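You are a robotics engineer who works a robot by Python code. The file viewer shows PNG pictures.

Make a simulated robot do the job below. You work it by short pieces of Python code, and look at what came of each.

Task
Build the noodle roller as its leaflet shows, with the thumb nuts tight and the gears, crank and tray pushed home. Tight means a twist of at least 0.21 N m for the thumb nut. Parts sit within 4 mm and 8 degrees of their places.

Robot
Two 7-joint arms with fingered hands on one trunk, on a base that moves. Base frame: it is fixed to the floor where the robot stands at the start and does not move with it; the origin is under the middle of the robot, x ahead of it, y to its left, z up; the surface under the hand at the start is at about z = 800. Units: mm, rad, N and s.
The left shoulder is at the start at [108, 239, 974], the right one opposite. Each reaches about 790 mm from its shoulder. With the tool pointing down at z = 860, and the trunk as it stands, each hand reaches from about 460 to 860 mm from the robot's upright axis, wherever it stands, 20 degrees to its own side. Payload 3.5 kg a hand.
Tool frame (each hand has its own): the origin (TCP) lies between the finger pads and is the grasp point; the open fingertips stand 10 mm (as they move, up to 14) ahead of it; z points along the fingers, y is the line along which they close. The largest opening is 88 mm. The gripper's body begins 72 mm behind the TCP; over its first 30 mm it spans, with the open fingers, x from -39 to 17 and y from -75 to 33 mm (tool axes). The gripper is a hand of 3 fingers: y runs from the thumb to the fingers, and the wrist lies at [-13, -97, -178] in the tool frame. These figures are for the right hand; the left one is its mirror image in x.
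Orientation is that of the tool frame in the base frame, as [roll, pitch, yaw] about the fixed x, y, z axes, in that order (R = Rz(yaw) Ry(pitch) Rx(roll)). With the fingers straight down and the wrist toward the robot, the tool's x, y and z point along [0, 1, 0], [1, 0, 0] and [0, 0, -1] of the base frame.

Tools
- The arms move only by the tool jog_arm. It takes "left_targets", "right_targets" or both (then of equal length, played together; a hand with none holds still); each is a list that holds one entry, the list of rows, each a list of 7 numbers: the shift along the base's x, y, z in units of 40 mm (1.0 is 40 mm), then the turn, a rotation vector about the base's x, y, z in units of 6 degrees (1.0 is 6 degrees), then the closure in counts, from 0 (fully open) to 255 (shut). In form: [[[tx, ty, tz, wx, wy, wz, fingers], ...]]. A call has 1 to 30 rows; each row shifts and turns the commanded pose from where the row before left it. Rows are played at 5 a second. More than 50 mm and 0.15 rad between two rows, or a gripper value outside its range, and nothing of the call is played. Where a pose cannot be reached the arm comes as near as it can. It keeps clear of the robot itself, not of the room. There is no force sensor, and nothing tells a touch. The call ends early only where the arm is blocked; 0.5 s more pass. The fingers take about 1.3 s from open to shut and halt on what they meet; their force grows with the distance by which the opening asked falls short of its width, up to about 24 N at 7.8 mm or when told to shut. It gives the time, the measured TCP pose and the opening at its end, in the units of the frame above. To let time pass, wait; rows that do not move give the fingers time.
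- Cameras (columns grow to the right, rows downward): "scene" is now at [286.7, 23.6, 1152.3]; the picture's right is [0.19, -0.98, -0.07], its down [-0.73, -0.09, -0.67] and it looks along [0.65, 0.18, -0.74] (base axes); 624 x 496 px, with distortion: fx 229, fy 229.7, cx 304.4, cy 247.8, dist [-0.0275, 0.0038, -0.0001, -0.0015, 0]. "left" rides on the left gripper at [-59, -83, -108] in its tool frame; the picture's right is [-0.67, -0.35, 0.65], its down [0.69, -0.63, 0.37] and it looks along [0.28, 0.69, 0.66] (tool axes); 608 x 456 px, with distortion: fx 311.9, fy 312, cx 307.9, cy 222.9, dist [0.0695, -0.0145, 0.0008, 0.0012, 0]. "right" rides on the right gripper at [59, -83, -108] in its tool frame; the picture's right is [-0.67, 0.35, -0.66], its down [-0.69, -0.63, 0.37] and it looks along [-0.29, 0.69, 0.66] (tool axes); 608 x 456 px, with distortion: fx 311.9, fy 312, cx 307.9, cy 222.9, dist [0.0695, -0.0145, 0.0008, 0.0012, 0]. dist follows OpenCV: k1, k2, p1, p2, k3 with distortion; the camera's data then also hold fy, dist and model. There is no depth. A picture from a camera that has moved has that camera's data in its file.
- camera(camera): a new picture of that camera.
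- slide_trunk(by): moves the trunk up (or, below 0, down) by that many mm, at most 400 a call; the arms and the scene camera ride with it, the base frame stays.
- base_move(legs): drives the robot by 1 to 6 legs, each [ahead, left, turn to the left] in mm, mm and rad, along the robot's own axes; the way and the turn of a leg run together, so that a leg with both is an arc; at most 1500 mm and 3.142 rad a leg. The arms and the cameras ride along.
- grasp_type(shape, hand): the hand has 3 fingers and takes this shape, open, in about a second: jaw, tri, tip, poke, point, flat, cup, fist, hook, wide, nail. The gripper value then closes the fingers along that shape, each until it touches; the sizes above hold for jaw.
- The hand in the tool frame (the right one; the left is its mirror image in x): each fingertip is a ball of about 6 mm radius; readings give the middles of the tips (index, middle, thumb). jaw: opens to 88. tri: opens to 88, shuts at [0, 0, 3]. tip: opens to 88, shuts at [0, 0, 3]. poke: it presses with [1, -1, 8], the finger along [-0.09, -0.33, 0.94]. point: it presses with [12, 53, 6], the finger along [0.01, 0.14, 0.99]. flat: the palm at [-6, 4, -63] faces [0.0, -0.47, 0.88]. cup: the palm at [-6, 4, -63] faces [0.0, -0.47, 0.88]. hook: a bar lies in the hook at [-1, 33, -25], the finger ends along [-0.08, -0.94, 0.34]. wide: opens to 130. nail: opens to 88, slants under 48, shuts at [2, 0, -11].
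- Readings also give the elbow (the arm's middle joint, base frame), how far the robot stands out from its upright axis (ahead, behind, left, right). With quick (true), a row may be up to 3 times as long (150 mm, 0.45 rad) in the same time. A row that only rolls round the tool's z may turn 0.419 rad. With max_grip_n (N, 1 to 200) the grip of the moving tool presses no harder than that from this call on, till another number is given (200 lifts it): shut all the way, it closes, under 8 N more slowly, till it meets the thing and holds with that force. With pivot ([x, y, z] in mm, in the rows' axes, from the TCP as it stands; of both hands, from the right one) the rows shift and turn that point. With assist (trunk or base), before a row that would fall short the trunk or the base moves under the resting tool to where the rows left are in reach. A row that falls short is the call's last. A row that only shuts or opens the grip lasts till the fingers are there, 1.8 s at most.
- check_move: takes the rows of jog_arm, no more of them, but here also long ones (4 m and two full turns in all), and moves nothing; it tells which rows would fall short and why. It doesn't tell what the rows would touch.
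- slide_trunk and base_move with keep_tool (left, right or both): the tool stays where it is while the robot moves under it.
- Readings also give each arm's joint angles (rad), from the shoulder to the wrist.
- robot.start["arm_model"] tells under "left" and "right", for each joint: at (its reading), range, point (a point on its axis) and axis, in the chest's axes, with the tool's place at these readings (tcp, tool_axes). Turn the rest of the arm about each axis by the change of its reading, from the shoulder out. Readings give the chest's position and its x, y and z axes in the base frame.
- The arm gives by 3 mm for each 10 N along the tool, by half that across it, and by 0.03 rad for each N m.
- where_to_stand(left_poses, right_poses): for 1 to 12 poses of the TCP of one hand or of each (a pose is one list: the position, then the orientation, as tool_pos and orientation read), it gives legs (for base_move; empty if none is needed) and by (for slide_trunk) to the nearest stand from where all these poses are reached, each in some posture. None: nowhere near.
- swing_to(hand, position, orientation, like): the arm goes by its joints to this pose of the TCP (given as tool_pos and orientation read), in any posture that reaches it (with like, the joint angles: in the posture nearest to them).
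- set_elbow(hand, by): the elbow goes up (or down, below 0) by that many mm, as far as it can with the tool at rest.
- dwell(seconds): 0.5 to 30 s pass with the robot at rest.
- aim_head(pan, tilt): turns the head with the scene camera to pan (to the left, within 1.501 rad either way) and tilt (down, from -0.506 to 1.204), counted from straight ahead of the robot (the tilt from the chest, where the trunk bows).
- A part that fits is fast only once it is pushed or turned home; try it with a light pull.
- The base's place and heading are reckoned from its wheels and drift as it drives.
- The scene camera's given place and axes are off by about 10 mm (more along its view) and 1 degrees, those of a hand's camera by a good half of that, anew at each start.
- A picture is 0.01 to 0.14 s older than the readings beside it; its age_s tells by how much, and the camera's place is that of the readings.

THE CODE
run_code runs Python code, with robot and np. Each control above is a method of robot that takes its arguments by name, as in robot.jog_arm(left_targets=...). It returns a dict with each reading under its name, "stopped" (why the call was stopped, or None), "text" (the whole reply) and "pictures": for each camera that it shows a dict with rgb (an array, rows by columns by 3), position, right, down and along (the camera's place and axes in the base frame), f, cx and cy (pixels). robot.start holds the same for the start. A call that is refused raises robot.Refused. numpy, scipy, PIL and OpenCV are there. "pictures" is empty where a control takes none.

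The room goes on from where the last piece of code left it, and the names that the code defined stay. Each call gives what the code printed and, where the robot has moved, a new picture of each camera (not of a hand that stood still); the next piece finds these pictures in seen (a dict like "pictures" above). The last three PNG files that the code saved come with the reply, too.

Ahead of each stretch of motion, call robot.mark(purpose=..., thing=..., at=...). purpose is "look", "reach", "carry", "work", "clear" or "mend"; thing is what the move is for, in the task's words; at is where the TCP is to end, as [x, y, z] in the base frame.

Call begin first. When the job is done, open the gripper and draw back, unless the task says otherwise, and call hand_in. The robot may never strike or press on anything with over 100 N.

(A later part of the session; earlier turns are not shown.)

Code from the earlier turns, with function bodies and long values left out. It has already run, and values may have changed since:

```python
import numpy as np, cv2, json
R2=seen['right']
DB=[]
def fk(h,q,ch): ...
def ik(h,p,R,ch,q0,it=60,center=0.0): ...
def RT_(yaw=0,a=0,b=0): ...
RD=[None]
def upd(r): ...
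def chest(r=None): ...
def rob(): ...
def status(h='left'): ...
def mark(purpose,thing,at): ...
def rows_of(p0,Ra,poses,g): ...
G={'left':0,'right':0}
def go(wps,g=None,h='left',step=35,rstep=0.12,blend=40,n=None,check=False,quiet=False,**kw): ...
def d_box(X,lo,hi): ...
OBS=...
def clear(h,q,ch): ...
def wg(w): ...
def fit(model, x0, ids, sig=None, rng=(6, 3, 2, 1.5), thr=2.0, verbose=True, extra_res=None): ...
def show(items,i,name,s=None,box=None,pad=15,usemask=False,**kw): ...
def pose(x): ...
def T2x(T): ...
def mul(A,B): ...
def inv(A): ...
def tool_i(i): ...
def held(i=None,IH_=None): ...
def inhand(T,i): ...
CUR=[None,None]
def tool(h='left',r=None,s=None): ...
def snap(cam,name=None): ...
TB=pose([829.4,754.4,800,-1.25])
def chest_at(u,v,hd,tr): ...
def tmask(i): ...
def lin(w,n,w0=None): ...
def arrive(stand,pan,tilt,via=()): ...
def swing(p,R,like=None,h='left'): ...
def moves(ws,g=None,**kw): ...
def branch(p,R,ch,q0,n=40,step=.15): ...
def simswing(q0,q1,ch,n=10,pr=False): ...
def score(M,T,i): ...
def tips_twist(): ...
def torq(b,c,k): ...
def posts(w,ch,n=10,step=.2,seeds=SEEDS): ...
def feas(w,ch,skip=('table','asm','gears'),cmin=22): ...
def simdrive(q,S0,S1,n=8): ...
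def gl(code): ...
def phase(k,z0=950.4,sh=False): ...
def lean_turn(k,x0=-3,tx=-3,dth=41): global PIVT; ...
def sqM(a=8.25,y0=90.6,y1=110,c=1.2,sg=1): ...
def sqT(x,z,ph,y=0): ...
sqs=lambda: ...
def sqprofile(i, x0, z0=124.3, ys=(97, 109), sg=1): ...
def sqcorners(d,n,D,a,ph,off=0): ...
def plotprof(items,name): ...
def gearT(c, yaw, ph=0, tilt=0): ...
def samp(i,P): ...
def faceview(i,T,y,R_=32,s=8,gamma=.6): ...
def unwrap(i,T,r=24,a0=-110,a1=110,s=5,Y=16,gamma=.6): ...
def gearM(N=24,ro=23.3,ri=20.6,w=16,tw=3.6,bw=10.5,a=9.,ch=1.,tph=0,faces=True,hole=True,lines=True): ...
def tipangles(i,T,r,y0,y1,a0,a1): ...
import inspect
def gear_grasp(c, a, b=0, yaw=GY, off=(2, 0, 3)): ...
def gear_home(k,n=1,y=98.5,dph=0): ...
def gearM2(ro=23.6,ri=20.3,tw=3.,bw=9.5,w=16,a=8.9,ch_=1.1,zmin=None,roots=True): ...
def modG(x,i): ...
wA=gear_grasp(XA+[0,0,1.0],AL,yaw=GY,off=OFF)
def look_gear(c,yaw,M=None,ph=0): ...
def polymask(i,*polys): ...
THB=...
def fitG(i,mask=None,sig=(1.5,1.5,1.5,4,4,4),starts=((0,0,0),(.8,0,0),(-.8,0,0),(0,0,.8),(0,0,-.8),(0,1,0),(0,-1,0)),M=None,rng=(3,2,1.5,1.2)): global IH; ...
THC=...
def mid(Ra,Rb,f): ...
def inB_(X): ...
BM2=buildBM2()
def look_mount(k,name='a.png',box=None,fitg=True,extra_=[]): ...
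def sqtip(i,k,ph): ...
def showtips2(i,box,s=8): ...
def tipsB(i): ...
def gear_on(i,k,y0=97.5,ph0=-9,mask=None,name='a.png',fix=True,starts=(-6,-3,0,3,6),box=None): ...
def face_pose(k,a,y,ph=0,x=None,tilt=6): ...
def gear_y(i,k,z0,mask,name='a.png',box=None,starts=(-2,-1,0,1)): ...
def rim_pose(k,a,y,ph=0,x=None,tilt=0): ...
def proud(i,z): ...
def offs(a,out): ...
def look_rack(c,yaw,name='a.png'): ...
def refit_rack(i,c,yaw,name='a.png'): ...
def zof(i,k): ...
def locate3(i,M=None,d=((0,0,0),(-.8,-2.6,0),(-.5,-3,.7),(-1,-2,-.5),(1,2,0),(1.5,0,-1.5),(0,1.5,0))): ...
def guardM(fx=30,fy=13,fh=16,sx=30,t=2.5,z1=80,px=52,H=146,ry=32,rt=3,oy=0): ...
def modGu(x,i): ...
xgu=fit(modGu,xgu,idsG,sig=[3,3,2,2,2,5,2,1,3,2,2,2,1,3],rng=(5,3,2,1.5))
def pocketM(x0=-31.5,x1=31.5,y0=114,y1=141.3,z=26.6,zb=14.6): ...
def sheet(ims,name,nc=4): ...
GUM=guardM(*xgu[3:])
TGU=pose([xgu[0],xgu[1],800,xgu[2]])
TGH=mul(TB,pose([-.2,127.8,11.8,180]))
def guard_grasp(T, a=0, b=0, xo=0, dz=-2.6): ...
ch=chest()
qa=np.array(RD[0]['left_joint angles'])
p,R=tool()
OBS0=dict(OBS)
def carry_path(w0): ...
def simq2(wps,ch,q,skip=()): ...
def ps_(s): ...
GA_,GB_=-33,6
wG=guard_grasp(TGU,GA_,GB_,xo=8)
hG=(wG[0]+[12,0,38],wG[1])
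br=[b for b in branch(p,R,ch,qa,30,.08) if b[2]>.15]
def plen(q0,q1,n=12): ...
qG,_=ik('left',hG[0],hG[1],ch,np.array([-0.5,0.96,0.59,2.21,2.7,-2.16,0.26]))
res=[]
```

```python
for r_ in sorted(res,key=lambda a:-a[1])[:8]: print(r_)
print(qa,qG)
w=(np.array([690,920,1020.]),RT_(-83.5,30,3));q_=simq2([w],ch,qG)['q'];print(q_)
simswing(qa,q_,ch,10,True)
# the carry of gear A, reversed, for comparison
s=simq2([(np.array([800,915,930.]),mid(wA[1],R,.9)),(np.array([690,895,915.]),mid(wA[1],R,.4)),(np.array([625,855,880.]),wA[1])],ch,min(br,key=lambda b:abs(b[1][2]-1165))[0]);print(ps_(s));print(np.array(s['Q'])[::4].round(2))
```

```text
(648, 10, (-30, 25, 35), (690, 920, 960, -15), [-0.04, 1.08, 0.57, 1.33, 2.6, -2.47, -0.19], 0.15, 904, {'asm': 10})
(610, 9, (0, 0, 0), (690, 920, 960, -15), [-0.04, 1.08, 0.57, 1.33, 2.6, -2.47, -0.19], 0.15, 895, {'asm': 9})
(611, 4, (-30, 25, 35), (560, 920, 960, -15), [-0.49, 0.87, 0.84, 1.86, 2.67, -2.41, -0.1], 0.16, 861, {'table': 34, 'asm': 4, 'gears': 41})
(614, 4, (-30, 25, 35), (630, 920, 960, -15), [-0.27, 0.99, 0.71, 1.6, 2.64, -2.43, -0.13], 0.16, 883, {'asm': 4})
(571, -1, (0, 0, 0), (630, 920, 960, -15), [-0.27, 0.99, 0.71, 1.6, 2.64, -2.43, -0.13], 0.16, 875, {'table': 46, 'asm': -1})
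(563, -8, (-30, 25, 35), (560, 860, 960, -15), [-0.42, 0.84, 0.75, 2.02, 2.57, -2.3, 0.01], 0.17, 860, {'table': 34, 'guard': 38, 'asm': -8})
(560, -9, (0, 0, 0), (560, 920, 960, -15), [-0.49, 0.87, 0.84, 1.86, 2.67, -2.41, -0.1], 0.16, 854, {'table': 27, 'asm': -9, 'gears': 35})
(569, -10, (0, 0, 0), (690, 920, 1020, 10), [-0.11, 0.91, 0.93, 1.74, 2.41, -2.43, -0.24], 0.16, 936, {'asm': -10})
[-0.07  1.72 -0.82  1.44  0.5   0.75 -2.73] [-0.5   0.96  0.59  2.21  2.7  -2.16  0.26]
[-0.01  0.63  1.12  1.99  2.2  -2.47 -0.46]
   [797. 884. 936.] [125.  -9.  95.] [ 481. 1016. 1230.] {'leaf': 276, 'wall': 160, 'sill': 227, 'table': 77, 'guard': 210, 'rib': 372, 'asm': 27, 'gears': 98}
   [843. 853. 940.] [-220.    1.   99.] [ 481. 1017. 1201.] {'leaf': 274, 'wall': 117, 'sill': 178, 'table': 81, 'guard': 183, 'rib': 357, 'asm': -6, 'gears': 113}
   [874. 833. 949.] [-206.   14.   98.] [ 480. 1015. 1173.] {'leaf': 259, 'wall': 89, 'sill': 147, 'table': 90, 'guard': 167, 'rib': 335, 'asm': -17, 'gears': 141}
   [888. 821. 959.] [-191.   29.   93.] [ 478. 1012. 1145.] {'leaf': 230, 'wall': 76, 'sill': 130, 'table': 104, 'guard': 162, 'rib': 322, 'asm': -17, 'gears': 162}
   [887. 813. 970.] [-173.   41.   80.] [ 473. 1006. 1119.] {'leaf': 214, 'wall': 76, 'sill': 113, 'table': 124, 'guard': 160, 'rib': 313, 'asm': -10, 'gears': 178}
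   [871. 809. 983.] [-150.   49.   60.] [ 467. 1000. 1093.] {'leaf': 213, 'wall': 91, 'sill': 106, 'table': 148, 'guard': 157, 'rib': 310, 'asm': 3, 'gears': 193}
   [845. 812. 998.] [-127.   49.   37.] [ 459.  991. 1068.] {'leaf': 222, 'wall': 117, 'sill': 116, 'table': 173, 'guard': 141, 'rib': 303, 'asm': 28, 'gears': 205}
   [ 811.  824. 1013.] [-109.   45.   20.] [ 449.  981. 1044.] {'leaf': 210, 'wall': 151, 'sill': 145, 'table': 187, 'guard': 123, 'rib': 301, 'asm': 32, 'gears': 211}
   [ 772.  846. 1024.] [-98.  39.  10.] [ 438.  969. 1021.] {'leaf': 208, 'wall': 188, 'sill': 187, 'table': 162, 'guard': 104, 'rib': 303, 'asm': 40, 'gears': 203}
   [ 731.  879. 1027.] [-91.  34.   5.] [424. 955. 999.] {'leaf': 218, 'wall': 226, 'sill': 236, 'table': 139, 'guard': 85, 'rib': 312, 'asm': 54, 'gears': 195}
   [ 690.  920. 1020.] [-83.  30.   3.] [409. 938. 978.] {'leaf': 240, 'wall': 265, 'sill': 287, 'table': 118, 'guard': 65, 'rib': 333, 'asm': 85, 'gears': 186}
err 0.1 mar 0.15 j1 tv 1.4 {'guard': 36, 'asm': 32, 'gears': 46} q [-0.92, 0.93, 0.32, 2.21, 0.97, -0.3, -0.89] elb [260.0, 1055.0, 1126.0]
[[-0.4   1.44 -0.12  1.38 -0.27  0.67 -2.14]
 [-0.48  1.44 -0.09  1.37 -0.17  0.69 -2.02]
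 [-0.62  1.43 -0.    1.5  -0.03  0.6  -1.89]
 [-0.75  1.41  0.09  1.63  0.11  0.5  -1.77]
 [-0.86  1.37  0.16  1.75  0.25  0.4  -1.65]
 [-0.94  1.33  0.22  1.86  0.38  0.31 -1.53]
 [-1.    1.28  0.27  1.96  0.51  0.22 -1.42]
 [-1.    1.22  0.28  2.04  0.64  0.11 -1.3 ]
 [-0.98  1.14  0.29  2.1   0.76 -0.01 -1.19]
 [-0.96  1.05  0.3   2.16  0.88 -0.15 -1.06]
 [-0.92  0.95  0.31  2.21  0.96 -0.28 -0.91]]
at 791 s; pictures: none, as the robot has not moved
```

```python
R45=wA[1]
for z in (1185,1165,1140):
  b=min(br,key=lambda b:abs(b[1][2]-z));print('elbow',b[1].round())
  for nm,via in (('a',[(np.array([780,912,930.]),mid(R45,R,.85)),(np.array([690,895,905.]),mid(R45,R,.4)),(np.array([630,860,885.]),RT_(-77,38,0)),(np.array([600,835,935.]),RT_(-80,0,3)),(np.array([560,815,990.]),RT_(-83,-27,5))]),
                 ('b',[(np.array([780,912,925.]),mid(R45,R,.8)),(np.array([690,890,900.]),mid(R45,R,.2)),(np.array([650,860,900.]),RT_(-77,20,0)),(np.array([610,835,945.]),RT_(-80,-15,3)),(np.array([560,815,990.]),RT_(-83,-30,5))]),
                 ('c',[(np.array([780,912,925.]),mid(R45,R,.8)),(np.array([690,890,915.]),mid(R45,R,.35)),(np.array([630,860,910.]),RT_(-77,35,0)),(np.array([600,835,945.]),RT_(-80,-5,3)),(np.array([560,815,990.]),RT_(-83,-30,5))])):
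    s=simq2(via+[hG],ch,b[0]);print('  ',nm,ps_(s))
    s=simq2([wG],ch,s['q']);s=simq2(carry_path(wG),ch,s['q']);print('        carry',ps_(s))
```

```text
elbow [ 447. 1035. 1184.]
   a err 0.1 mar 0.02 j1 tv 3.4 {'guard': 22, 'asm': 30, 'gears': 45} q [-1.13, 1.52, 0.71, 2.17, 2.7, -1.34, -0.49] elb [390.0, 1056.0, 1257.0]
        carry err 0.1 mar 0.02 j1 tv 4.6 {'guard': 4, 'asm': -2} q [0.14, 0.93, 0.14, 1.83, 0.96, -2.19, 2.97] elb [481.0, 948.0, 1032.0]
   b err 0.1 mar 0.02 j1 tv 5.7 {'guard': 22, 'asm': 30, 'gears': 49} q [-1.13, 1.52, 0.71, 2.17, -1.2, 1.34, 1.9] elb [390.0, 1056.0, 1257.0]
        carry err 80.7 mar 0.02 j1 tv 6.5 {'guard': 4, 'asm': -2} q [0.14, 0.93, 0.14, 1.83, 0.96, -2.19, 2.97] elb [481.0, 948.0, 1032.0]
   c err 0.1 mar 0.02 j1 tv 3.4 {'guard': 22, 'asm': 30, 'gears': 51} q [-1.13, 1.52, 0.71, 2.17, 2.7, -1.34, -0.49] elb [390.0, 1056.0, 1256.0]
        carry err 0.1 mar 0.02 j1 tv 4.6 {'guard': 4, 'asm': -2} q [0.14, 0.93, 0.14, 1.83, 0.96, -2.19, 2.97] elb [481.0, 948.0, 1032.0]
elbow [ 436. 1039. 1167.]
   a err 0.1 mar 0.02 j1 tv 3.3 {'guard': 22, 'asm': 30, 'gears': 45} q [-1.13, 1.52, 0.71, 2.17, 2.7, -1.34, -0.49] elb [390.0, 1056.0, 1257.0]
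        carry err 0.1 mar 0.02 j1 tv 4.6 {'guard': 4, 'asm': -2} q [0.14, 0.93, 0.14, 1.83, 0.96, -2.19, 2.97] elb [481.0, 948.0, 1032.0]
   b err 0.1 mar 0.02 j1 tv 5.2 {'guard': 22, 'asm': 30, 'gears': 49} q [-1.13, 1.52, 0.71, 2.17, -1.2, 1.34, 1.9] elb [390.0, 1056.0, 1257.0]
        carry err 80.7 mar 0.02 j1 tv 6.5 {'guard': 4, 'asm': -2} q [0.14, 0.93, 0.14, 1.83, 0.96, -2.19, 2.97] elb [481.0, 948.0, 1032.0]
   c err 0.1 mar 0.02 j1 tv 3.4 {'guard': 22, 'asm': 30, 'gears': 51} q [-1.13, 1.52, 0.71, 2.17, 2.7, -1.34, -0.49] elb [390.0, 1056.0, 1257.0]
        carry err 0.1 mar 0.02 j1 tv 4.6 {'guard': 4, 'asm': -2} q [0.14, 0.93, 0.14, 1.83, 0.96, -2.19, 2.97] elb [481.0, 948.0, 1032.0]
elbow [ 421. 1040. 1142.]
   a err 0.1 mar 0.02 j1 tv 3.7 {'guard': 22, 'asm': 30, 'gears': 45} q [-1.13, 1.52, 0.71, 2.17, 2.7, -1.34, -0.49] elb [390.0, 1056.0, 1257.0]
        carry err 0.1 mar 0.02 j1 tv 4.6 {'guard': 4, 'asm': -2} q [0.14, 0.93, 0.14, 1.83, 0.96, -2.19, 2.97] elb [481.0, 948.0, 1032.0]
   b err 0.1 mar 0.02 j1 tv 5.0 {'guard': 22, 'asm': 30, 'gears': 49} q [-1.13, 1.52, 0.71, 2.17, -1.2, 1.34, 1.9] elb [390.0, 1056.0, 1257.0]
        carry err 80.7 mar 0.02 j1 tv 6.5 {'guard': 4, 'asm': -2} q [0.14, 0.93, 0.14, 1.83, 0.96, -2.19, 2.97] elb [481.0, 948.0, 1032.0]
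   c err 0.1 mar 0.02 j1 tv 3.9 {'guard': 22, 'asm': 30, 'gears': 51} q [-1.13, 1.52, 0.71, 2.17, 2.7, -1.34, -0.49] elb [390.0, 1056.0, 1256.0]
        carry err 0.1 mar 0.02 j1 tv 4.6 {'guard': 4, 'asm': -2} q [0.14, 0.93, 0.14, 1.83, 0.96, -2.19, 2.97] elb [481.0, 948.0, 1032.0]
at 791 s; pictures: none, as the robot has not moved
```

```python
b=min(br,key=lambda b:abs(b[1][2]-1172));print(b[1].round(),fk('left',qa,ch)[2][3].round())
via1=[(np.array([780,912,928.]),mid(R45,R,.8)),(np.array([690,890,915.]),mid(R45,R,.35)),(np.array([630,860,910.]),RT_(-77,33,0))]
s1=simq2(via1,ch,b[0]);print(ps_(s1))
br2=[x for x in branch(*via1[-1],ch,s1['q'],30,.08) if x[2]>.12]
via2=[(np.array([600,835,945.]),RT_(-80,-5,3)),(np.array([560,815,990.]),RT_(-83,-30,5)),hG]
for z in (1130,1100,1070,1040,1010):
    b2=min(br2,key=lambda x:abs(x[1][2]-z));s=simq2(via2,ch,b2[0]);print(z,b2[1].round(),ps_(s))
    s=simq2([wG],ch,s['q']);s=simq2(carry_path(wG),ch,s['q']);print('        carry',ps_(s))
```

```text
[ 438. 1038. 1171.] [ 481. 1016. 1230.]
err 0.1 mar 0.02 j1 tv 1.6 {'asm': 30, 'gears': 53} q [-1.13, 1.28, 0.48, 2.2, 1.31, -0.23, -0.81] elb [324.0, 1071.0, 1220.0]
1130 [ 274. 1060. 1134.] err 0.0 mar 0.05 j1 tv 1.5 {'guard': 22} q [-1.1, 1.51, 0.7, 2.17, 2.69, -1.36, -0.47] elb [388.0, 1057.0, 1252.0]
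        carry err 0.1 mar 0.02 j1 tv 4.6 {'guard': 4, 'asm': -2} q [0.14, 0.93, 0.14, 1.83, 0.96, -2.19, 2.97] elb [481.0, 948.0, 1032.0]
1100 [ 261. 1045. 1097.] err 0.0 mar 0.11 j5 tv 1.4 {'guard': 22} q [-1.01, 1.46, 0.65, 2.18, 2.67, -1.42, -0.4] elb [381.0, 1061.0, 1235.0]
        carry err 0.0 mar 0.02 j1 tv 4.6 {'guard': 4, 'asm': -2} q [0.14, 0.93, 0.14, 1.83, 0.96, -2.19, 2.97] elb [481.0, 948.0, 1032.0]
1070 [ 254. 1032. 1072.] err 0.0 mar 0.13 j5 tv 1.4 {'guard': 22} q [-0.95, 1.42, 0.63, 2.18, 2.65, -1.47, -0.34] elb [377.0, 1062.0, 1222.0]
        carry err 0.0 mar 0.02 j1 tv 4.5 {'guard': 4, 'asm': -2} q [0.14, 0.93, 0.14, 1.83, 0.96, -2.19, 2.97] elb [481.0, 948.0, 1032.0]
1040 [ 248. 1009. 1037.] err 0.0 mar 0.16 j5 tv 1.4 {'guard': 22} q [-0.86, 1.35, 0.6, 2.19, 2.63, -1.56, -0.26] elb [370.0, 1064.0, 1200.0]
        carry err 0.0 mar 0.02 j1 tv 4.4 {'guard': 4, 'asm': -2} q [0.14, 0.93, 0.14, 1.83, 0.96, -2.19, 2.97] elb [481.0, 948.0, 1032.0]
1010 [ 247.  982. 1005.] err 0.0 mar 0.18 j5 tv 1.4 {'guard': 22} q [-0.78, 1.28, 0.58, 2.19, 2.62, -1.65, -0.17] elb [364.0, 1063.0, 1177.0]
        carry err 0.0 mar 0.02 j7 tv 4.2 {'guard': 4, 'asm': -2} q [0.14, 0.93, 0.14, 1.83, 0.96, -2.19, 2.97] elb [481.0, 948.0, 1032.0]
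at 791 s; pictures: none, as the robot has not moved
```

```python
import time;t0=time.time()
out=[]
for st_ in ((169.5,481,-54.5),(170,480,-30),(130,500,-20),(100,540,-25),(100,480,-10),(60,600,-25),(140,450,-5)):
    c_=chest_at(*st_,-287)
    for a_,b_ in ((-15,3),(-30,6)):
        w0=guard_grasp(TGU,a_,b_,xo=8);wH=guard_grasp(TGH,a_,b_,xo=8)
        q_,e=ik('left',w0[0],w0[1],c_,np.array([-0.5,0.96,0.59,2.1,2.4,-1.9,0.]),it=80)
        if e>.5: print(st_,a_,'no pick');continue
        bs=[x for x in branch(*w0,c_,q_,10,.2) if x[2]>.15][::3];rr=[]
        for x in bs:
            s=simq2(carry_path(w0),c_,x[0],skip=('guard','asm','gears'));rr.append((s['mar'] if s['err']<1 and min(list(s['cl'].values())+[99])>20 else -1,x,s))
        if rr:
            m_,x,s=max(rr,key=lambda a:a[0]);print(st_,a_,'pick',x[0].round(2).tolist(),x[1].round().tolist(),'carry',ps_(s))
print(time.time()-t0)
```

```text
(170, 480, -30) -15 pick [-0.81, 0.74, 0.84, 2.18, 2.5, -2.08, -0.32] [241.0, 942.0, 1087.0] carry err 0.1 mar 0.18 j7 tv 3.7 {} q [0.12, 1.29, 0.01, 1.54, 1.35, -2.08, 2.81] elb [500.0, 898.0, 1128.0]
(170, 480, -30) -30 pick [-0.79, 0.95, 0.68, 2.03, 2.65, -2.11, -0.19] [291.0, 962.0, 1117.0] carry err 0.0 mar 0.1 j5 tv 3.4 {} q [-0.08, 1.14, 0.24, 1.71, 1.03, -1.87, 2.78] elb [457.0, 910.0, 1088.0]
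(130, 500, -20) -15 pick [-0.4, 0.99, 0.5, 2.06, 2.44, -2.02, -0.2] [254.0, 983.0, 1071.0] carry err 0.1 mar 0.27 j7 tv 3.5 {} q [0.71, 1.0, -0.3, 1.19, 1.11, -2.09, 2.64] elb [489.0, 863.0, 1102.0]
(130, 500, -20) -30 pick [-0.29, 1.18, 0.27, 1.89, 2.63, -2.05, -0.12] [300.0, 991.0, 1105.0] carry err 0.1 mar 0.13 j5 tv 3.4 {} q [0.5, 1.03, -0.21, 1.42, 0.94, -1.84, 2.71] elb [452.0, 896.0, 1082.0]
(100, 540, -25) -15 pick [-0.24, 0.75, 0.59, 2.09, 2.51, -2.39, 0.15] [268.0, 965.0, 1007.0] carry err 0.1 mar 0.27 j5 tv 3.0 {} q [0.7, 0.75, 0.14, 1.12, 0.69, -2.17, 2.44] elb [487.0, 825.0, 1060.0]
(100, 540, -25) -30 pick [-0.29, 1.15, 0.29, 1.9, 2.59, -2.0, -0.07] [309.0, 1013.0, 1098.0] carry err 0.1 mar 0.17 j5 tv 3.4 {} q [0.51, 1.03, -0.18, 1.37, 0.93, -1.88, 2.75] elb [456.0, 905.0, 1082.0]
(100, 480, -10) -15 pick [0.05, 1.11, 0.12, 1.83, 2.46, -2.03, -0.24] [249.0, 971.0, 1076.0] carry err 0.1 mar 0.31 j5 tv 3.6 {} q [1.17, 0.7, -0.51, 0.53, 0.82, -1.67, 2.28] elb [475.0, 780.0, 1146.0]
(100, 480, -10) -30 pick [0.25, 1.2, -0.18, 1.64, 2.68, -2.14, -0.13] [292.0, 968.0, 1103.0] carry err 0.1 mar 0.08 j5 tv 3.6 {} q [0.92, 0.84, -0.5, 0.99, 0.82, -1.59, 2.51] elb [435.0, 843.0, 1107.0]
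(60, 600, -25) -15 pick [-0.03, 0.76, 0.4, 2.04, 2.37, -2.31, 0.22] [284.0, 998.0, 998.0] carry err 0.1 mar 0.37 j6 tv 3.2 {} q [0.95, 0.69, -0.01, 0.79, 0.59, -2.01, 2.45] elb [481.0, 831.0, 1099.0]
(60, 600, -25) -30 pick [0.05, 0.9, 0.23, 1.84, 2.57, -2.34, 0.32] [317.0, 1007.0, 1026.0] carry err 0.1 mar 0.2 j5 tv 3.0 {} q [0.72, 0.64, 0.14, 1.14, 0.44, -1.88, 2.48] elb [446.0, 854.0, 1043.0]
(140, 450, -5) -15 pick [0.04, 1.12, 0.11, 1.85, 2.5, -2.07, -0.28] [245.0, 954.0, 1080.0] carry err 0.1 mar 0.27 j5 tv 3.5 {} q [1.08, 0.72, -0.5, 0.77, 0.88, -1.8, 2.34] elb [475.0, 796.0, 1125.0]
(140, 450, -5) -30 pick [0.25, 1.21, -0.2, 1.67, 2.71, -2.18, -0.15] [289.0, 954.0, 1106.0] carry err 0.1 mar 0.05 j5 tv 3.5 {} q [0.88, 0.85, -0.51, 1.11, 0.85, -1.62, 2.51] elb [435.0, 845.0, 1100.0]
11.979638814926147
at 791 s; pictures: none, as the robot has not moved
```

```python
STG=(105,530,-24);cG=chest_at(*STG,-287)
GA_,GB_=-15,3.5
wG=guard_grasp(TGU,GA_,GB_,xo=8);wH=guard_grasp(TGH,GA_,GB_,xo=8);hG=(wG[0]+[6,0,36],wG[1])
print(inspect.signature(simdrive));print(simdrive(qa,rob(),STG))
p2,R2,_,_=fk('left',qa,cG);print(p2)
qG,_=ik('left',hG[0],hG[1],cG,np.array([-0.3,0.85,0.55,2.08,2.5,-2.2,0.]));print(qG)
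br=[b for b in branch(p2,R2,cG,qa,30,.08) if b[2]>.15]
for z in (1230,1170,1130,1090):
  b=min(br,key=lambda b:abs(b[1][2]-z));print('elbow',b[1].round())
  for nm,via in (('a',[(np.array([660,895,915.]),mid(R45,R2,.45)),(np.array([600,860,905.]),RT_(-77,38,0)),(np.array([575,840,950.]),RT_(-80,12,2)),(np.array([540,815,990.]),RT_(-83,-8,3))]),
                 ('b',[(np.array([650,890,940.]),mid(R45,R2,.5)),(np.array([580,850,965.]),RT_(-77,35,0)),(np.array([530,815,990.]),RT_(-83,5,3))]),
                 ('c',[(np.array([640,885,900.]),mid(R45,R2,.5)),(np.array([570,865,890.]),RT_(-77,45,0)),(np.array([560,850,950.]),RT_(-80,15,2)),(np.array([530,815,990.]),RT_(-83,-8,3))])):
    s=simq2(via+[hG],cG,b[0]);print('  ',nm,ps_(s))
ch0=ch;ch=cG;res=[]
for d in ((0,0,0),(-40,0,40),(-80,0,70)):
  s0=simq2([(p2+d,R2)],cG,qa)['q'] if any(d) else qa
  for dh in ((6,0,36),(20,10,60),(40,30,70),(60,50,50)):
    w=(wG[0]+dh,wG[1])
    for b in [b for b in branch(*w,cG,qG,6,.2) if b[2]>.15][::2]:
        cl=simswing(s0,b[0],cG,14);L,zm=plen(s0,b[0]);res.append((round(L+np.linalg.norm(d)+np.linalg.norm(dh)),min(cl.values()),d,dh,b[0].round(2).tolist(),b[1].round().tolist(),round(zm),{k:v for k,v in cl.items() if v<50}))
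ch=ch0
for r_ in sorted(res,key=lambda a:-a[1])[:12]: print(r_)
```

```text
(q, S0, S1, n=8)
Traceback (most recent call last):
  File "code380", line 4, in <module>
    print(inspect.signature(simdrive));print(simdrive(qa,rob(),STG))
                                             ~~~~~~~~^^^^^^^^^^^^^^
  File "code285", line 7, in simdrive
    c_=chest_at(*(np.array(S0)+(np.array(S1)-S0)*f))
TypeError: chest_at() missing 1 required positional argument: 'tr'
at 791 s; pictures: none, as the robot has not moved
```

```python
print(simdrive(qa,np.r_[rob(),-287],np.r_[STG,-287]))
p2,R2,_,_=fk('left',qa,cG);print(p2)
qG,_=ik('left',hG[0],hG[1],cG,np.array([-0.3,0.85,0.55,2.08,2.5,-2.2,0.]));print(qG)
br=[b for b in branch(p2,R2,cG,qa,30,.08) if b[2]>.15]
for z in (1230,1170,1130,1090):
  b=min(br,key=lambda b:abs(b[1][2]-z));print('elbow',b[1].round())
  for nm,via in (('a',[(np.array([660,895,915.]),mid(R45,R2,.45)),(np.array([600,860,905.]),RT_(-77,38,0)),(np.array([575,840,950.]),RT_(-80,12,2)),(np.array([540,815,990.]),RT_(-83,-8,3))]),
                 ('b',[(np.array([650,890,940.]),mid(R45,R2,.5)),(np.array([580,850,965.]),RT_(-77,35,0)),(np.array([530,815,990.]),RT_(-83,5,3))]),
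                 ('c',[(np.array([640,885,900.]),mid(R45,R2,.5)),(np.array([570,865,890.]),RT_(-77,45,0)),(np.array([560,850,950.]),RT_(-80,15,2)),(np.array([530,815,990.]),RT_(-83,-8,3))])):
    s=simq2(via+[hG],cG,b[0]);print('  ',nm,ps_(s))
def plen(q0,q1,ch,n=12):
    P=np.array([fk('left',q0+(q1-q0)*f,ch)[0] for f in np.linspace(0,1,n+1)]);return np.linalg.norm(np.diff(P,axis=0),axis=1).sum(),P[:,2].min()
res=[]
for d in ((0,0,0),(-40,0,40),(-80,0,70)):
  s0=simq2([(p2+d,R2)],cG,qa)['q'] if any(d) else qa
  for dh in ((6,0,36),(20,10,60),(40,30,70),(60,50,50)):
    w=(wG[0]+dh,wG[1])
    for b in [b for b in branch(*w,cG,qG,6,.2) if b[2]>.15][::2]:
        cl=simswing(s0,b[0],cG,14);L,zm=plen(s0,b[0],cG);res.append((round(L+np.linalg.norm(d)+np.linalg.norm(dh)),min(cl.values()),d,dh,b[0].round(2).tolist(),b[1].round().tolist(),round(zm),{k:v for k,v in cl.items() if v<50}))
for r_ in sorted(res,key=lambda a:-a[1])[:12]: print(r_)
```

```text
({'table': 79, 'asm': 28, 'gears': 68}, array([698., 906., 938.]), array([131.,  -9.,  95.]))
[697.62 906.28 938.47]
[-0.3   0.96  0.59  2.09  2.54 -2.19  0.06]
elbow [ 366. 1005. 1230.]
   a err 0.1 mar 0.02 j2 tv 3.5 {'guard': 24, 'gears': 50} q [-0.48, 2.55, -0.55, 2.08, 0.22, 0.96, 0.63] elb [409.0, 864.0, 1415.0]
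   b err 0.1 mar 0.02 j2 tv 3.6 {'guard': 24} q [-0.48, 2.55, -0.55, 2.08, 0.22, 0.97, 0.63] elb [409.0, 864.0, 1415.0]
   c err 0.1 mar 0.02 j2 tv 3.7 {'table': 55, 'guard': -1, 'gears': 36} q [-0.48, 2.55, -0.55, 2.08, 0.22, 0.96, 0.63] elb [409.0, 864.0, 1415.0]
elbow [ 313. 1024. 1169.]
   a err 0.1 mar 0.02 j1 tv 4.6 {'guard': 24, 'gears': 50} q [-1.13, 1.63, 0.77, 2.04, -1.16, 1.18, 1.73] elb [303.0, 1024.0, 1273.0]
   b err 0.1 mar 0.02 j1 tv 4.7 {'guard': 24} q [-1.13, 1.63, 0.77, 2.04, -1.16, 1.18, 1.73] elb [303.0, 1024.0, 1273.0]
   c err 0.1 mar 0.02 j1 tv 4.8 {'table': 55, 'guard': -1, 'gears': 36} q [-1.13, 1.63, 0.77, 2.04, -1.16, 1.18, 1.73] elb [303.0, 1024.0, 1273.0]
elbow [ 294. 1021. 1133.]
   a err 0.1 mar 0.02 j1 tv 4.3 {'guard': 24, 'gears': 50} q [-1.13, 1.63, 0.77, 2.04, -1.16, 1.18, 1.73] elb [303.0, 1024.0, 1273.0]
   b err 0.0 mar 0.02 j1 tv 4.5 {'guard': 24} q [-1.13, 1.63, 0.77, 2.04, -1.16, 1.18, 1.73] elb [303.0, 1024.0, 1273.0]
   c err 0.1 mar 0.02 j1 tv 4.5 {'table': 55, 'guard': -1, 'gears': 36} q [-1.13, 1.63, 0.77, 2.04, -1.16, 1.18, 1.73] elb [303.0, 1024.0, 1273.0]
elbow [ 284. 1016. 1108.]
   a err 0.1 mar 0.02 j1 tv 4.2 {'guard': 24, 'gears': 50} q [-1.13, 1.63, 0.77, 2.04, -1.16, 1.18, 1.73] elb [303.0, 1024.0, 1273.0]
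   b err 0.0 mar 0.02 j1 tv 4.3 {'guard': 24} q [-1.13, 1.63, 0.77, 2.04, -1.16, 1.18, 1.73] elb [303.0, 1024.0, 1273.0]
   c err 0.1 mar 0.02 j1 tv 4.4 {'table': 55, 'guard': -1, 'gears': 36} q [-1.13, 1.63, 0.77, 2.04, -1.16, 1.18, 1.73] elb [303.0, 1024.0, 1273.0]
(457, 39, (0, 0, 0), (60, 50, 50), [-0.34, 1.24, 0.52, 1.78, 2.61, -2.01, -0.27], [309.0, 1017.0, 1129.0], 892, {'guard': 39, 'gears': 45})
(456, 39, (0, 0, 0), (60, 50, 50), [-0.49, 1.4, 0.49, 1.77, 2.64, -1.77, -0.48], [309.0, 1026.0, 1180.0], 896, {'guard': 39})
(464, 38, (0, 0, 0), (40, 30, 70), [-0.33, 1.17, 0.61, 1.92, 2.65, -2.1, -0.09], [301.0, 1014.0, 1115.0], 896, {'guard': 41, 'asm': 38, 'gears': 48})
(454, 38, (0, 0, 0), (40, 30, 70), [-0.49, 1.32, 0.6, 1.91, 2.63, -1.85, -0.3], [297.0, 1027.0, 1164.0], 902, {'guard': 38})
(466, 38, (0, 0, 0), (60, 50, 50), [-0.21, 1.09, 0.58, 1.79, 2.65, -2.28, -0.05], [314.0, 999.0, 1086.0], 887, {'guard': 38, 'asm': 40, 'gears': 44})
(466, 38, (0, 0, 0), (60, 50, 50), [-0.21, 1.09, 0.58, 1.79, 2.65, -2.28, -0.05], [314.0, 999.0, 1086.0], 887, {'guard': 38, 'asm': 40, 'gears': 44})
(452, 36, (0, 0, 0), (40, 30, 70), [-0.7, 1.48, 0.64, 1.89, 2.67, -1.63, -0.5], [299.0, 1031.0, 1215.0], 909, {'guard': 36})
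(513, 34, (-40, 0, 40), (60, 50, 50), [-0.49, 1.4, 0.49, 1.77, 2.64, -1.77, -0.48], [309.0, 1026.0, 1180.0], 888, {'guard': 34, 'asm': 37, 'gears': 41})
(600, 33, (-80, 0, 70), (60, 50, 50), [-0.49, 1.4, 0.49, 1.77, 2.64, -1.77, -0.48], [309.0, 1026.0, 1180.0], 910, {'guard': 34, 'asm': 33})
(513, 31, (-40, 0, 40), (40, 30, 70), [-0.7, 1.48, 0.64, 1.89, 2.67, -1.63, -0.5], [299.0, 1031.0, 1215.0], 896, {'guard': 31, 'asm': 44, 'gears': 47})
(473, 30, (0, 0, 0), (40, 30, 70), [-0.26, 1.1, 0.62, 1.92, 2.68, -2.23, 0.02], [305.0, 1005.0, 1093.0], 894, {'guard': 42, 'asm': 30, 'gears': 47})
(599, 30, (-80, 0, 70), (40, 30, 70), [-0.7, 1.48, 0.64, 1.89, 2.67, -1.63, -0.5], [299.0, 1031.0, 1215.0], 915, {'guard': 30, 'asm': 40})
at 791 s; pictures: none, as the robot has not moved
```

```python
mark('reach','gear guard',wG[0])
j=arrive(STG,None,None);status();ch=chest()
qa=np.array(RD[0]['left_joint angles'])
hG2=(wG[0]+[36,28,66],wG[1]);qt,_=ik('left',hG2[0],hG2[1],ch,np.array([-0.4,1.24,0.6,1.91,2.64,-1.97,-0.2]));print(qt,simswing(qa,qt,ch,16))
s=simq2([hG,wG],ch,qt);print(ps_(s));s=simq2(carry_path(wG),ch,s['q']);print(ps_(s))
show([(GUM,TGU),(BM2,TB)],j,'a.png',s=4,gamma=.8)
```

```text
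robot [105.71 528.12 -23.95] None
at [104.62 527.67 -23.95] n 383
left tcp [696.46 904.26 934.1 ] ang [131.52  -8.77  94.97] w 61.9 q [-0.063, 1.721, -0.82, 1.438, 0.497, 0.754, -2.733] elb [ 371. 1002. 1229.] rob [104.62 527.67 -23.95] tr [-284.0, 170.0] t 793.0  
[-0.41  1.24  0.6   1.91  2.63 -1.97 -0.2 ] {'leaf': 129, 'wall': 213, 'sill': 289, 'table': 62, 'guard': 35, 'rib': 216, 'asm': 47, 'gears': 45}
err 0.0 mar 0.25 j5 tv 0.3 {'guard': 3} q [-0.42, 1.05, 0.49, 2.06, 2.4, -1.9, -0.21] elb [262.0, 1007.0, 1083.0]
err 0.1 mar 0.23 j7 tv 3.6 {'guard': 5, 'asm': -3} q [0.76, 1.06, -0.4, 1.11, 1.18, -2.03, 2.66] elb [489.0, 870.0, 1116.0]
at 793 s; pictures: scene, right, left, a.png
```

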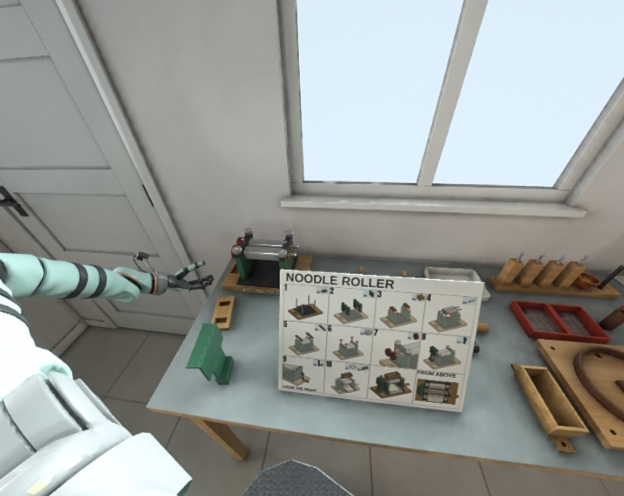

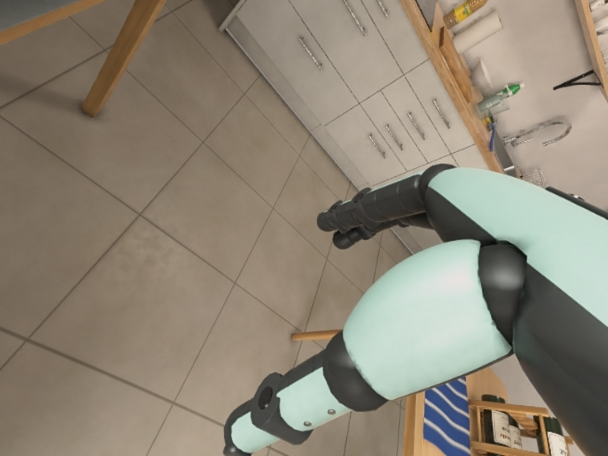

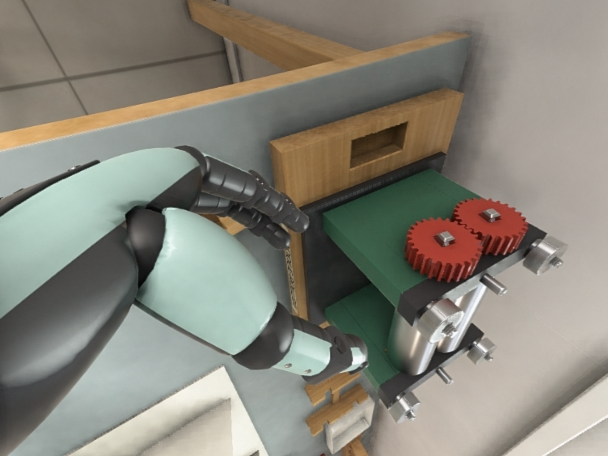

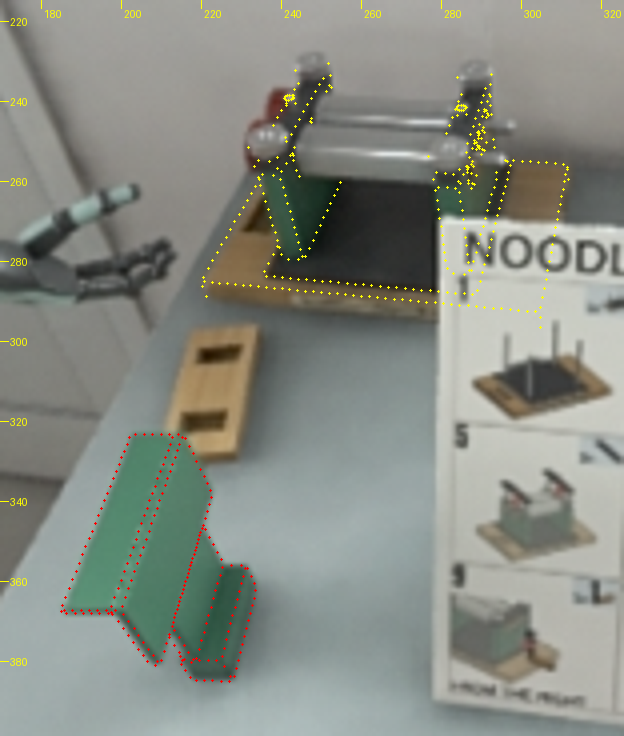

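```python
iU0=snap('left');CUR[0]=None
r=swing(hG2[0],hG2[1],like=qt)
iU=snap('left');DB[iU]['mask']=tmask(iU)
def fit_pose(M,T,i,free=(0,1,2,3),sig=(2,2,2,1,1,1),starts=((0,0,0),(2,0,0),(-2,0,0),(0,2,0),(0,-2,0),(0,0,2),(0,0,-2)),rng=(5,3,2,1.5)):
    res=[];fr=list(free)
    def T_(x):
        y=np.zeros(6);y[fr]=x;return mul(T,pose(y))
    for d in starts:
        x0=np.r_[d,0,0,0][fr];x=fit(lambda x,k:(M,T_(x)),x0,[i],rng=rng,verbose=False,extra_res=lambda x:x/np.array(sig)[fr]);res.append((score(M,T_(x),i),x))
    res.sort(key=lambda a:-a[0]);print('fit',res[0][1].round(2),[round(float(a[0]),2) for a in res]);return T_(res[0][1])
TGU1=fit_pose(GUM,TGU,iU)
show([(GUM,TGU1)],iU,'a.png',s=3,gamma=.8)
```

```text
left tcp [ 508.92  828.7  1011.3 ] ang [-83.7  -15.13   3.47] w 61.9 q [-0.436, 1.246, 0.625, 1.937, 2.639, -1.962, -0.195] elb [ 294. 1023. 1137.] rob [104.97 527.9  -23.95] tr [-284.0, 170.0] t 796.0  
fit [ 0.62 -0.04 -0.05  0.08] [4.78, 4.78, 4.77, 4.72, 4.69, 4.67, 4.63]
at 796 s; pictures: scene, left, a.png
```

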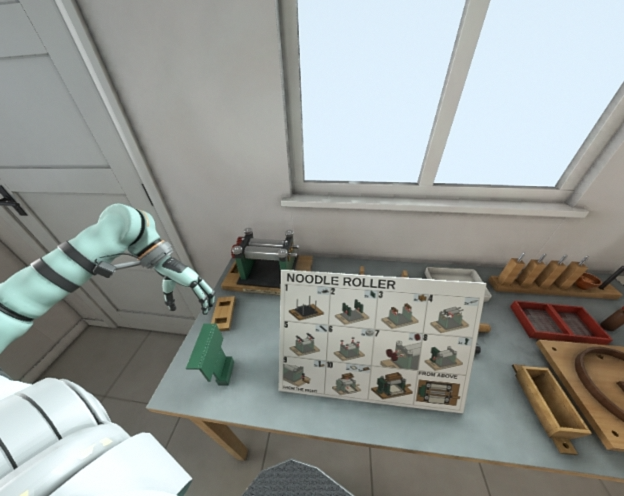

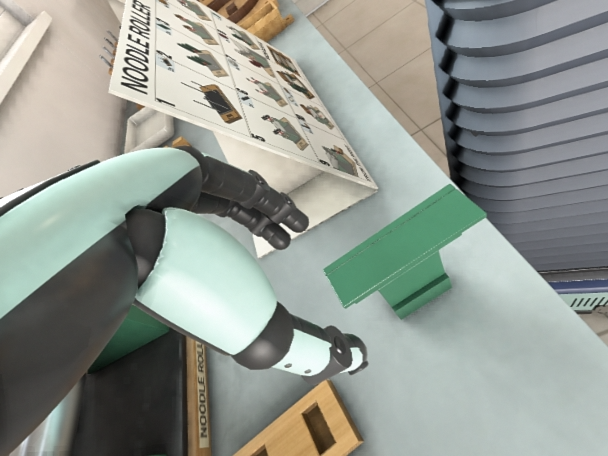

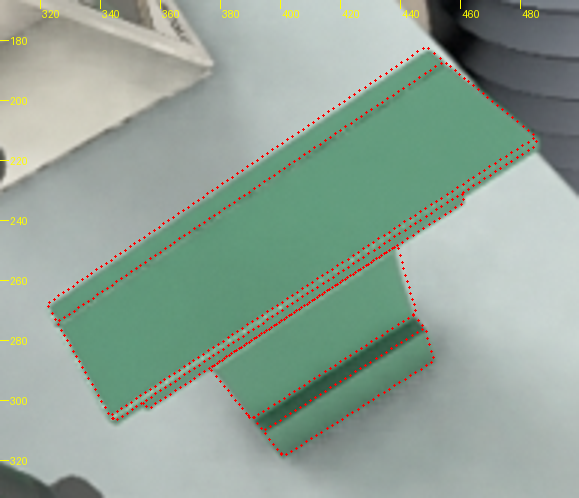

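```python
xgu[7]=2.5;xgu[13]=5.5;GUM=guardM(*xgu[3:])
wG=guard_grasp(TGU1,GA_,GB_,xo=8)
r=go([(wG[0]+[4,2,24],wG[1]),wG],g=wg(47),step=20,blend=15)
iU2=snap('left');polymask(iU2,THB)
TGU2=fit_pose(GUM,TGU1,iU2)
def tips_in(T,i):
    t,R=tool_i(i);print('tips in part',[(T[1].T@(t+R@np.array(tp)-T[0])).round(1).tolist() for tp in DB[i]['rd']['left_fingertips']],'tcp',(T[1].T@(t-T[0])).round(1))
tips_in(TGU2,iU2);print('wanted tcp',(TGU1[1].T@(wG[0]-TGU1[0])).round(1))
show([(GUM,TGU2)],iU2,'a.png',s=3,gamma=.8)
```

```text
left tcp [473.11 799.74 944.8 ] ang [-83.24 -15.13   3.53] w 47.3 q [-0.436, 1.047, 0.499, 2.082, 2.391, -1.881, -0.206] elb [ 265. 1011. 1081.] rob [104.97 527.9  -23.95] tr [-284.0, 170.0] t 798.4  
fit [-0.85 -0.67  2.55  0.18] [5.35, 5.32, 5.32, 5.32, 5.23, 3.06, 2.57]
tips in part [[3.4, -11.4, 139.8], [17.1, -10.6, 137.5], [9.6, 47.5, 143.4]] tcp [  9.9  18.4 144.5]
wanted tcp [  8.4  18.2 145.2]
at 798 s; pictures: scene, left, a.png
```

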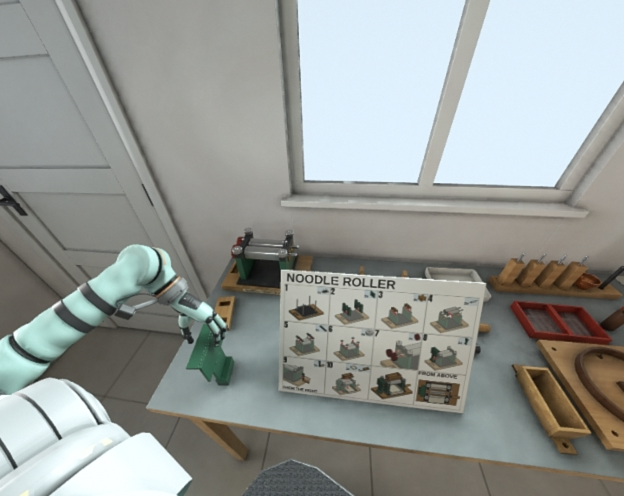

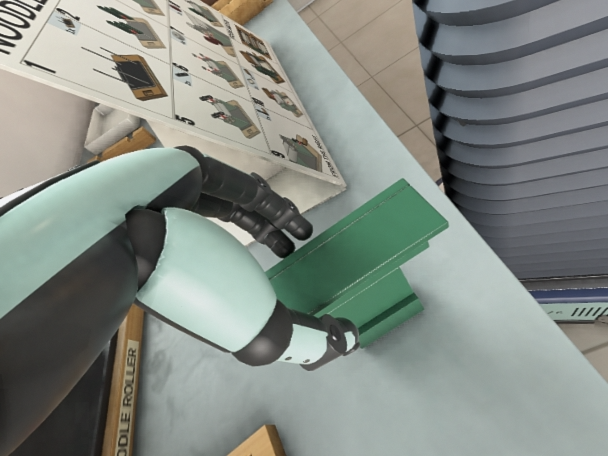

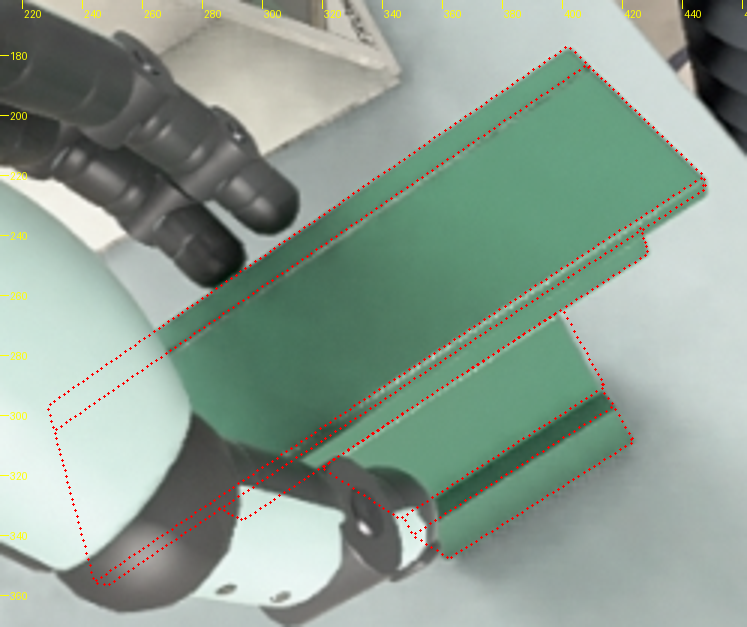

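```python
p,R=tool();IH=inhand(TGU2,iU2);d=np.array([0,0,.8])
rows=rows_of(p,R,[(p+d,R)],wg(42))+[[0,0,0,0,0,0,wg(20)]]*2
r=upd(robot.jog_arm(left_targets=[rows],max_grip_n=14));G['left']=wg(20);status()
iU3=snap('left');polymask(iU3,THC)
TGU3=fit_pose(GUM,TGU2,iU3,free=range(6));tips_in(TGU3,iU3);IH=inhand(TGU3,iU3);print(T2x(TGU3))
show([(GUM,TGU3)],iU3,'a.png',s=3,gamma=.8)
```

```text
left tcp [472.77 799.6  944.6 ] ang [-83.24 -15.13   3.53] w 28.1 q [-0.436, 1.047, 0.499, 2.082, 2.391, -1.881, -0.206] elb [ 265. 1011. 1081.] rob [104.97 527.9  -23.95] tr [-284.0, 170.0] t 800.2  
fit [-0.11  0.36  0.02 -0.33  0.08 -0.33] [5.17, 5.17, 5.16, 5.16, 5.16, 4.62, 4.62]
tips in part [[3.1, -0.9, 141.5], [16.8, -1.7, 138.4], [9.4, 38.0, 144.3]] tcp [  9.4  17.2 144.5]
[466.79 780.5  802.52   6.38   0.08  -0.33]
at 800 s; pictures: scene, left, a.png
```

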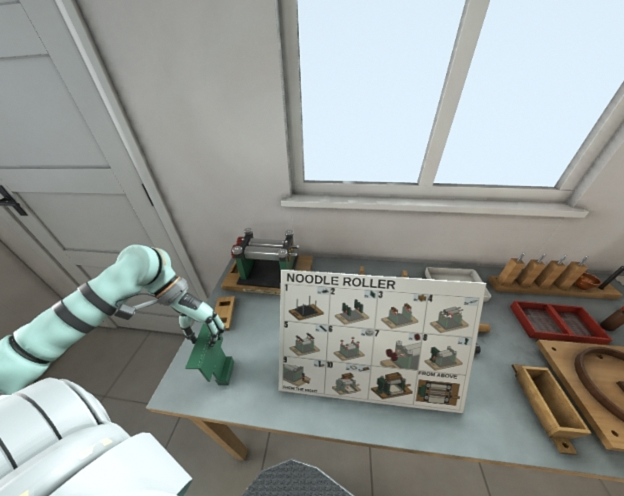

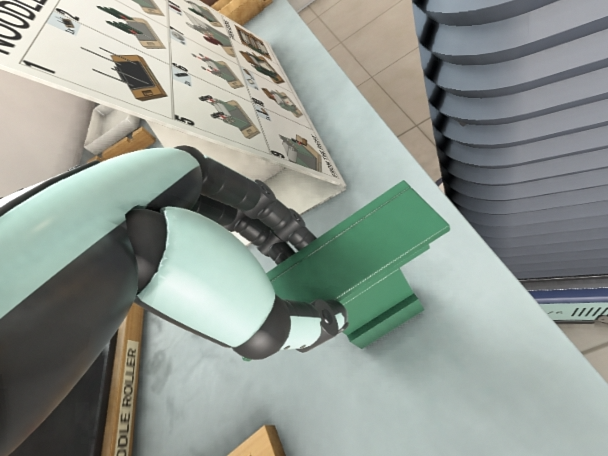

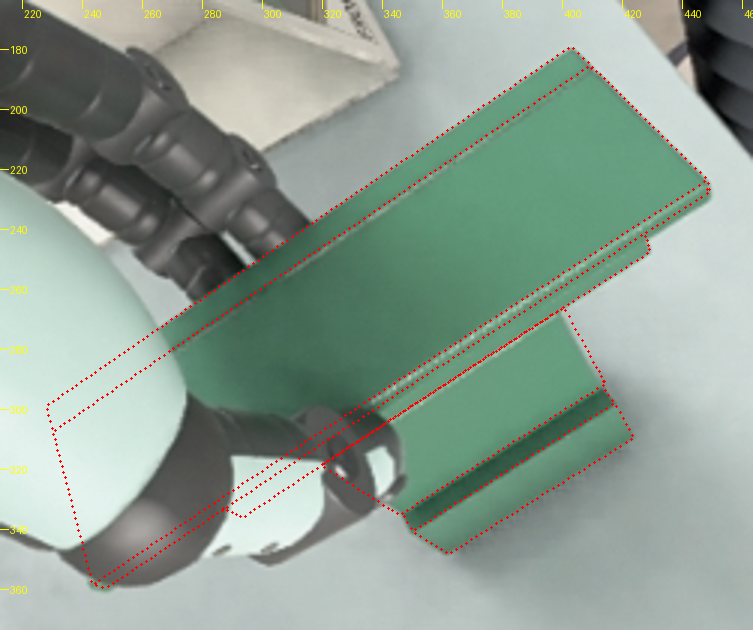

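```python
mark('carry','gear guard',wH[0])
p,R=tool();moves(lin((p+[3,0,25],R),3));status()
THG=[(0,185),(60,160),(190,142),(265,182),(300,210),(318,238),(290,262),(262,272),(277,296),(312,298),(330,296),(346,306),(350,325),(335,340),(300,356),(275,356),(255,364),(140,305),(0,456)]
def fit_in(M,i,mask,sig=(2,2,2,3,3,3),starts=((0,0,0,0,0,0),(0,0,0,0,2,0),(0,0,0,0,-2,0),(0,0,0,0,0,2),(0,0,0,0,0,-2),(0,0,-1.5,0,0,0)),rng=(6,4,2.5,1.5,1.2),piv=(0,0,0)):
    global IH
    ms=DB[i].get('mask');polymask(i,*mask);T0=held(i);res=[];Pv=(np.array(piv,float),np.eye(3));D=lambda x:mul(mul(Pv,pose(x)),inv(Pv))
    for d in starts:
        x=fit(lambda x,k:(M,mul(T0,D(x))),d,[i],rng=rng,verbose=False,extra_res=lambda x:x/np.array(sig));res.append((score(M,mul(T0,D(x)),i),x))
    s,x=max(res,key=lambda a:a[0]);IH=mul(IH,D(x));print('score',[round(float(a[0]),2) for a in res],'dx',x.round(2))
    if ms is not None: DB[i]['mask']=ms
    return x
iU4=snap('left');fit_in(GUM,iU4,[THG],piv=(9,18,143));tips_in(held(iU4),iU4);print(T2x(held(iU4)))
show([(GUM,held(iU4))],iU4,'a.png',s=3,gamma=.8)
```

```text
left tcp [476.59 798.8  971.4 ] ang [-83.24 -15.13   3.53] w 27.7 q [-0.454, 1.114, 0.553, 2.1, 2.461, -1.874, -0.171] elb [ 273. 1018. 1103.] rob [104.97 527.9  -23.95] tr [-284.0, 170.0] t 801.3  
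score [5.57, 5.23, 5.57, 5.57, 4.64, 5.57] dx [-0.17 -0.06 -0.34 -0.38 -2.62  1.46]
tips in part [[3.8, -2.0, 142.6], [16.9, -1.7, 138.8], [9.5, 38.1, 144.1]] tcp [  9.7  17.3 144.8]
[473.86 783.5  825.71   5.93  -2.61   1.26]
at 801 s; pictures: scene, left, a.png
```

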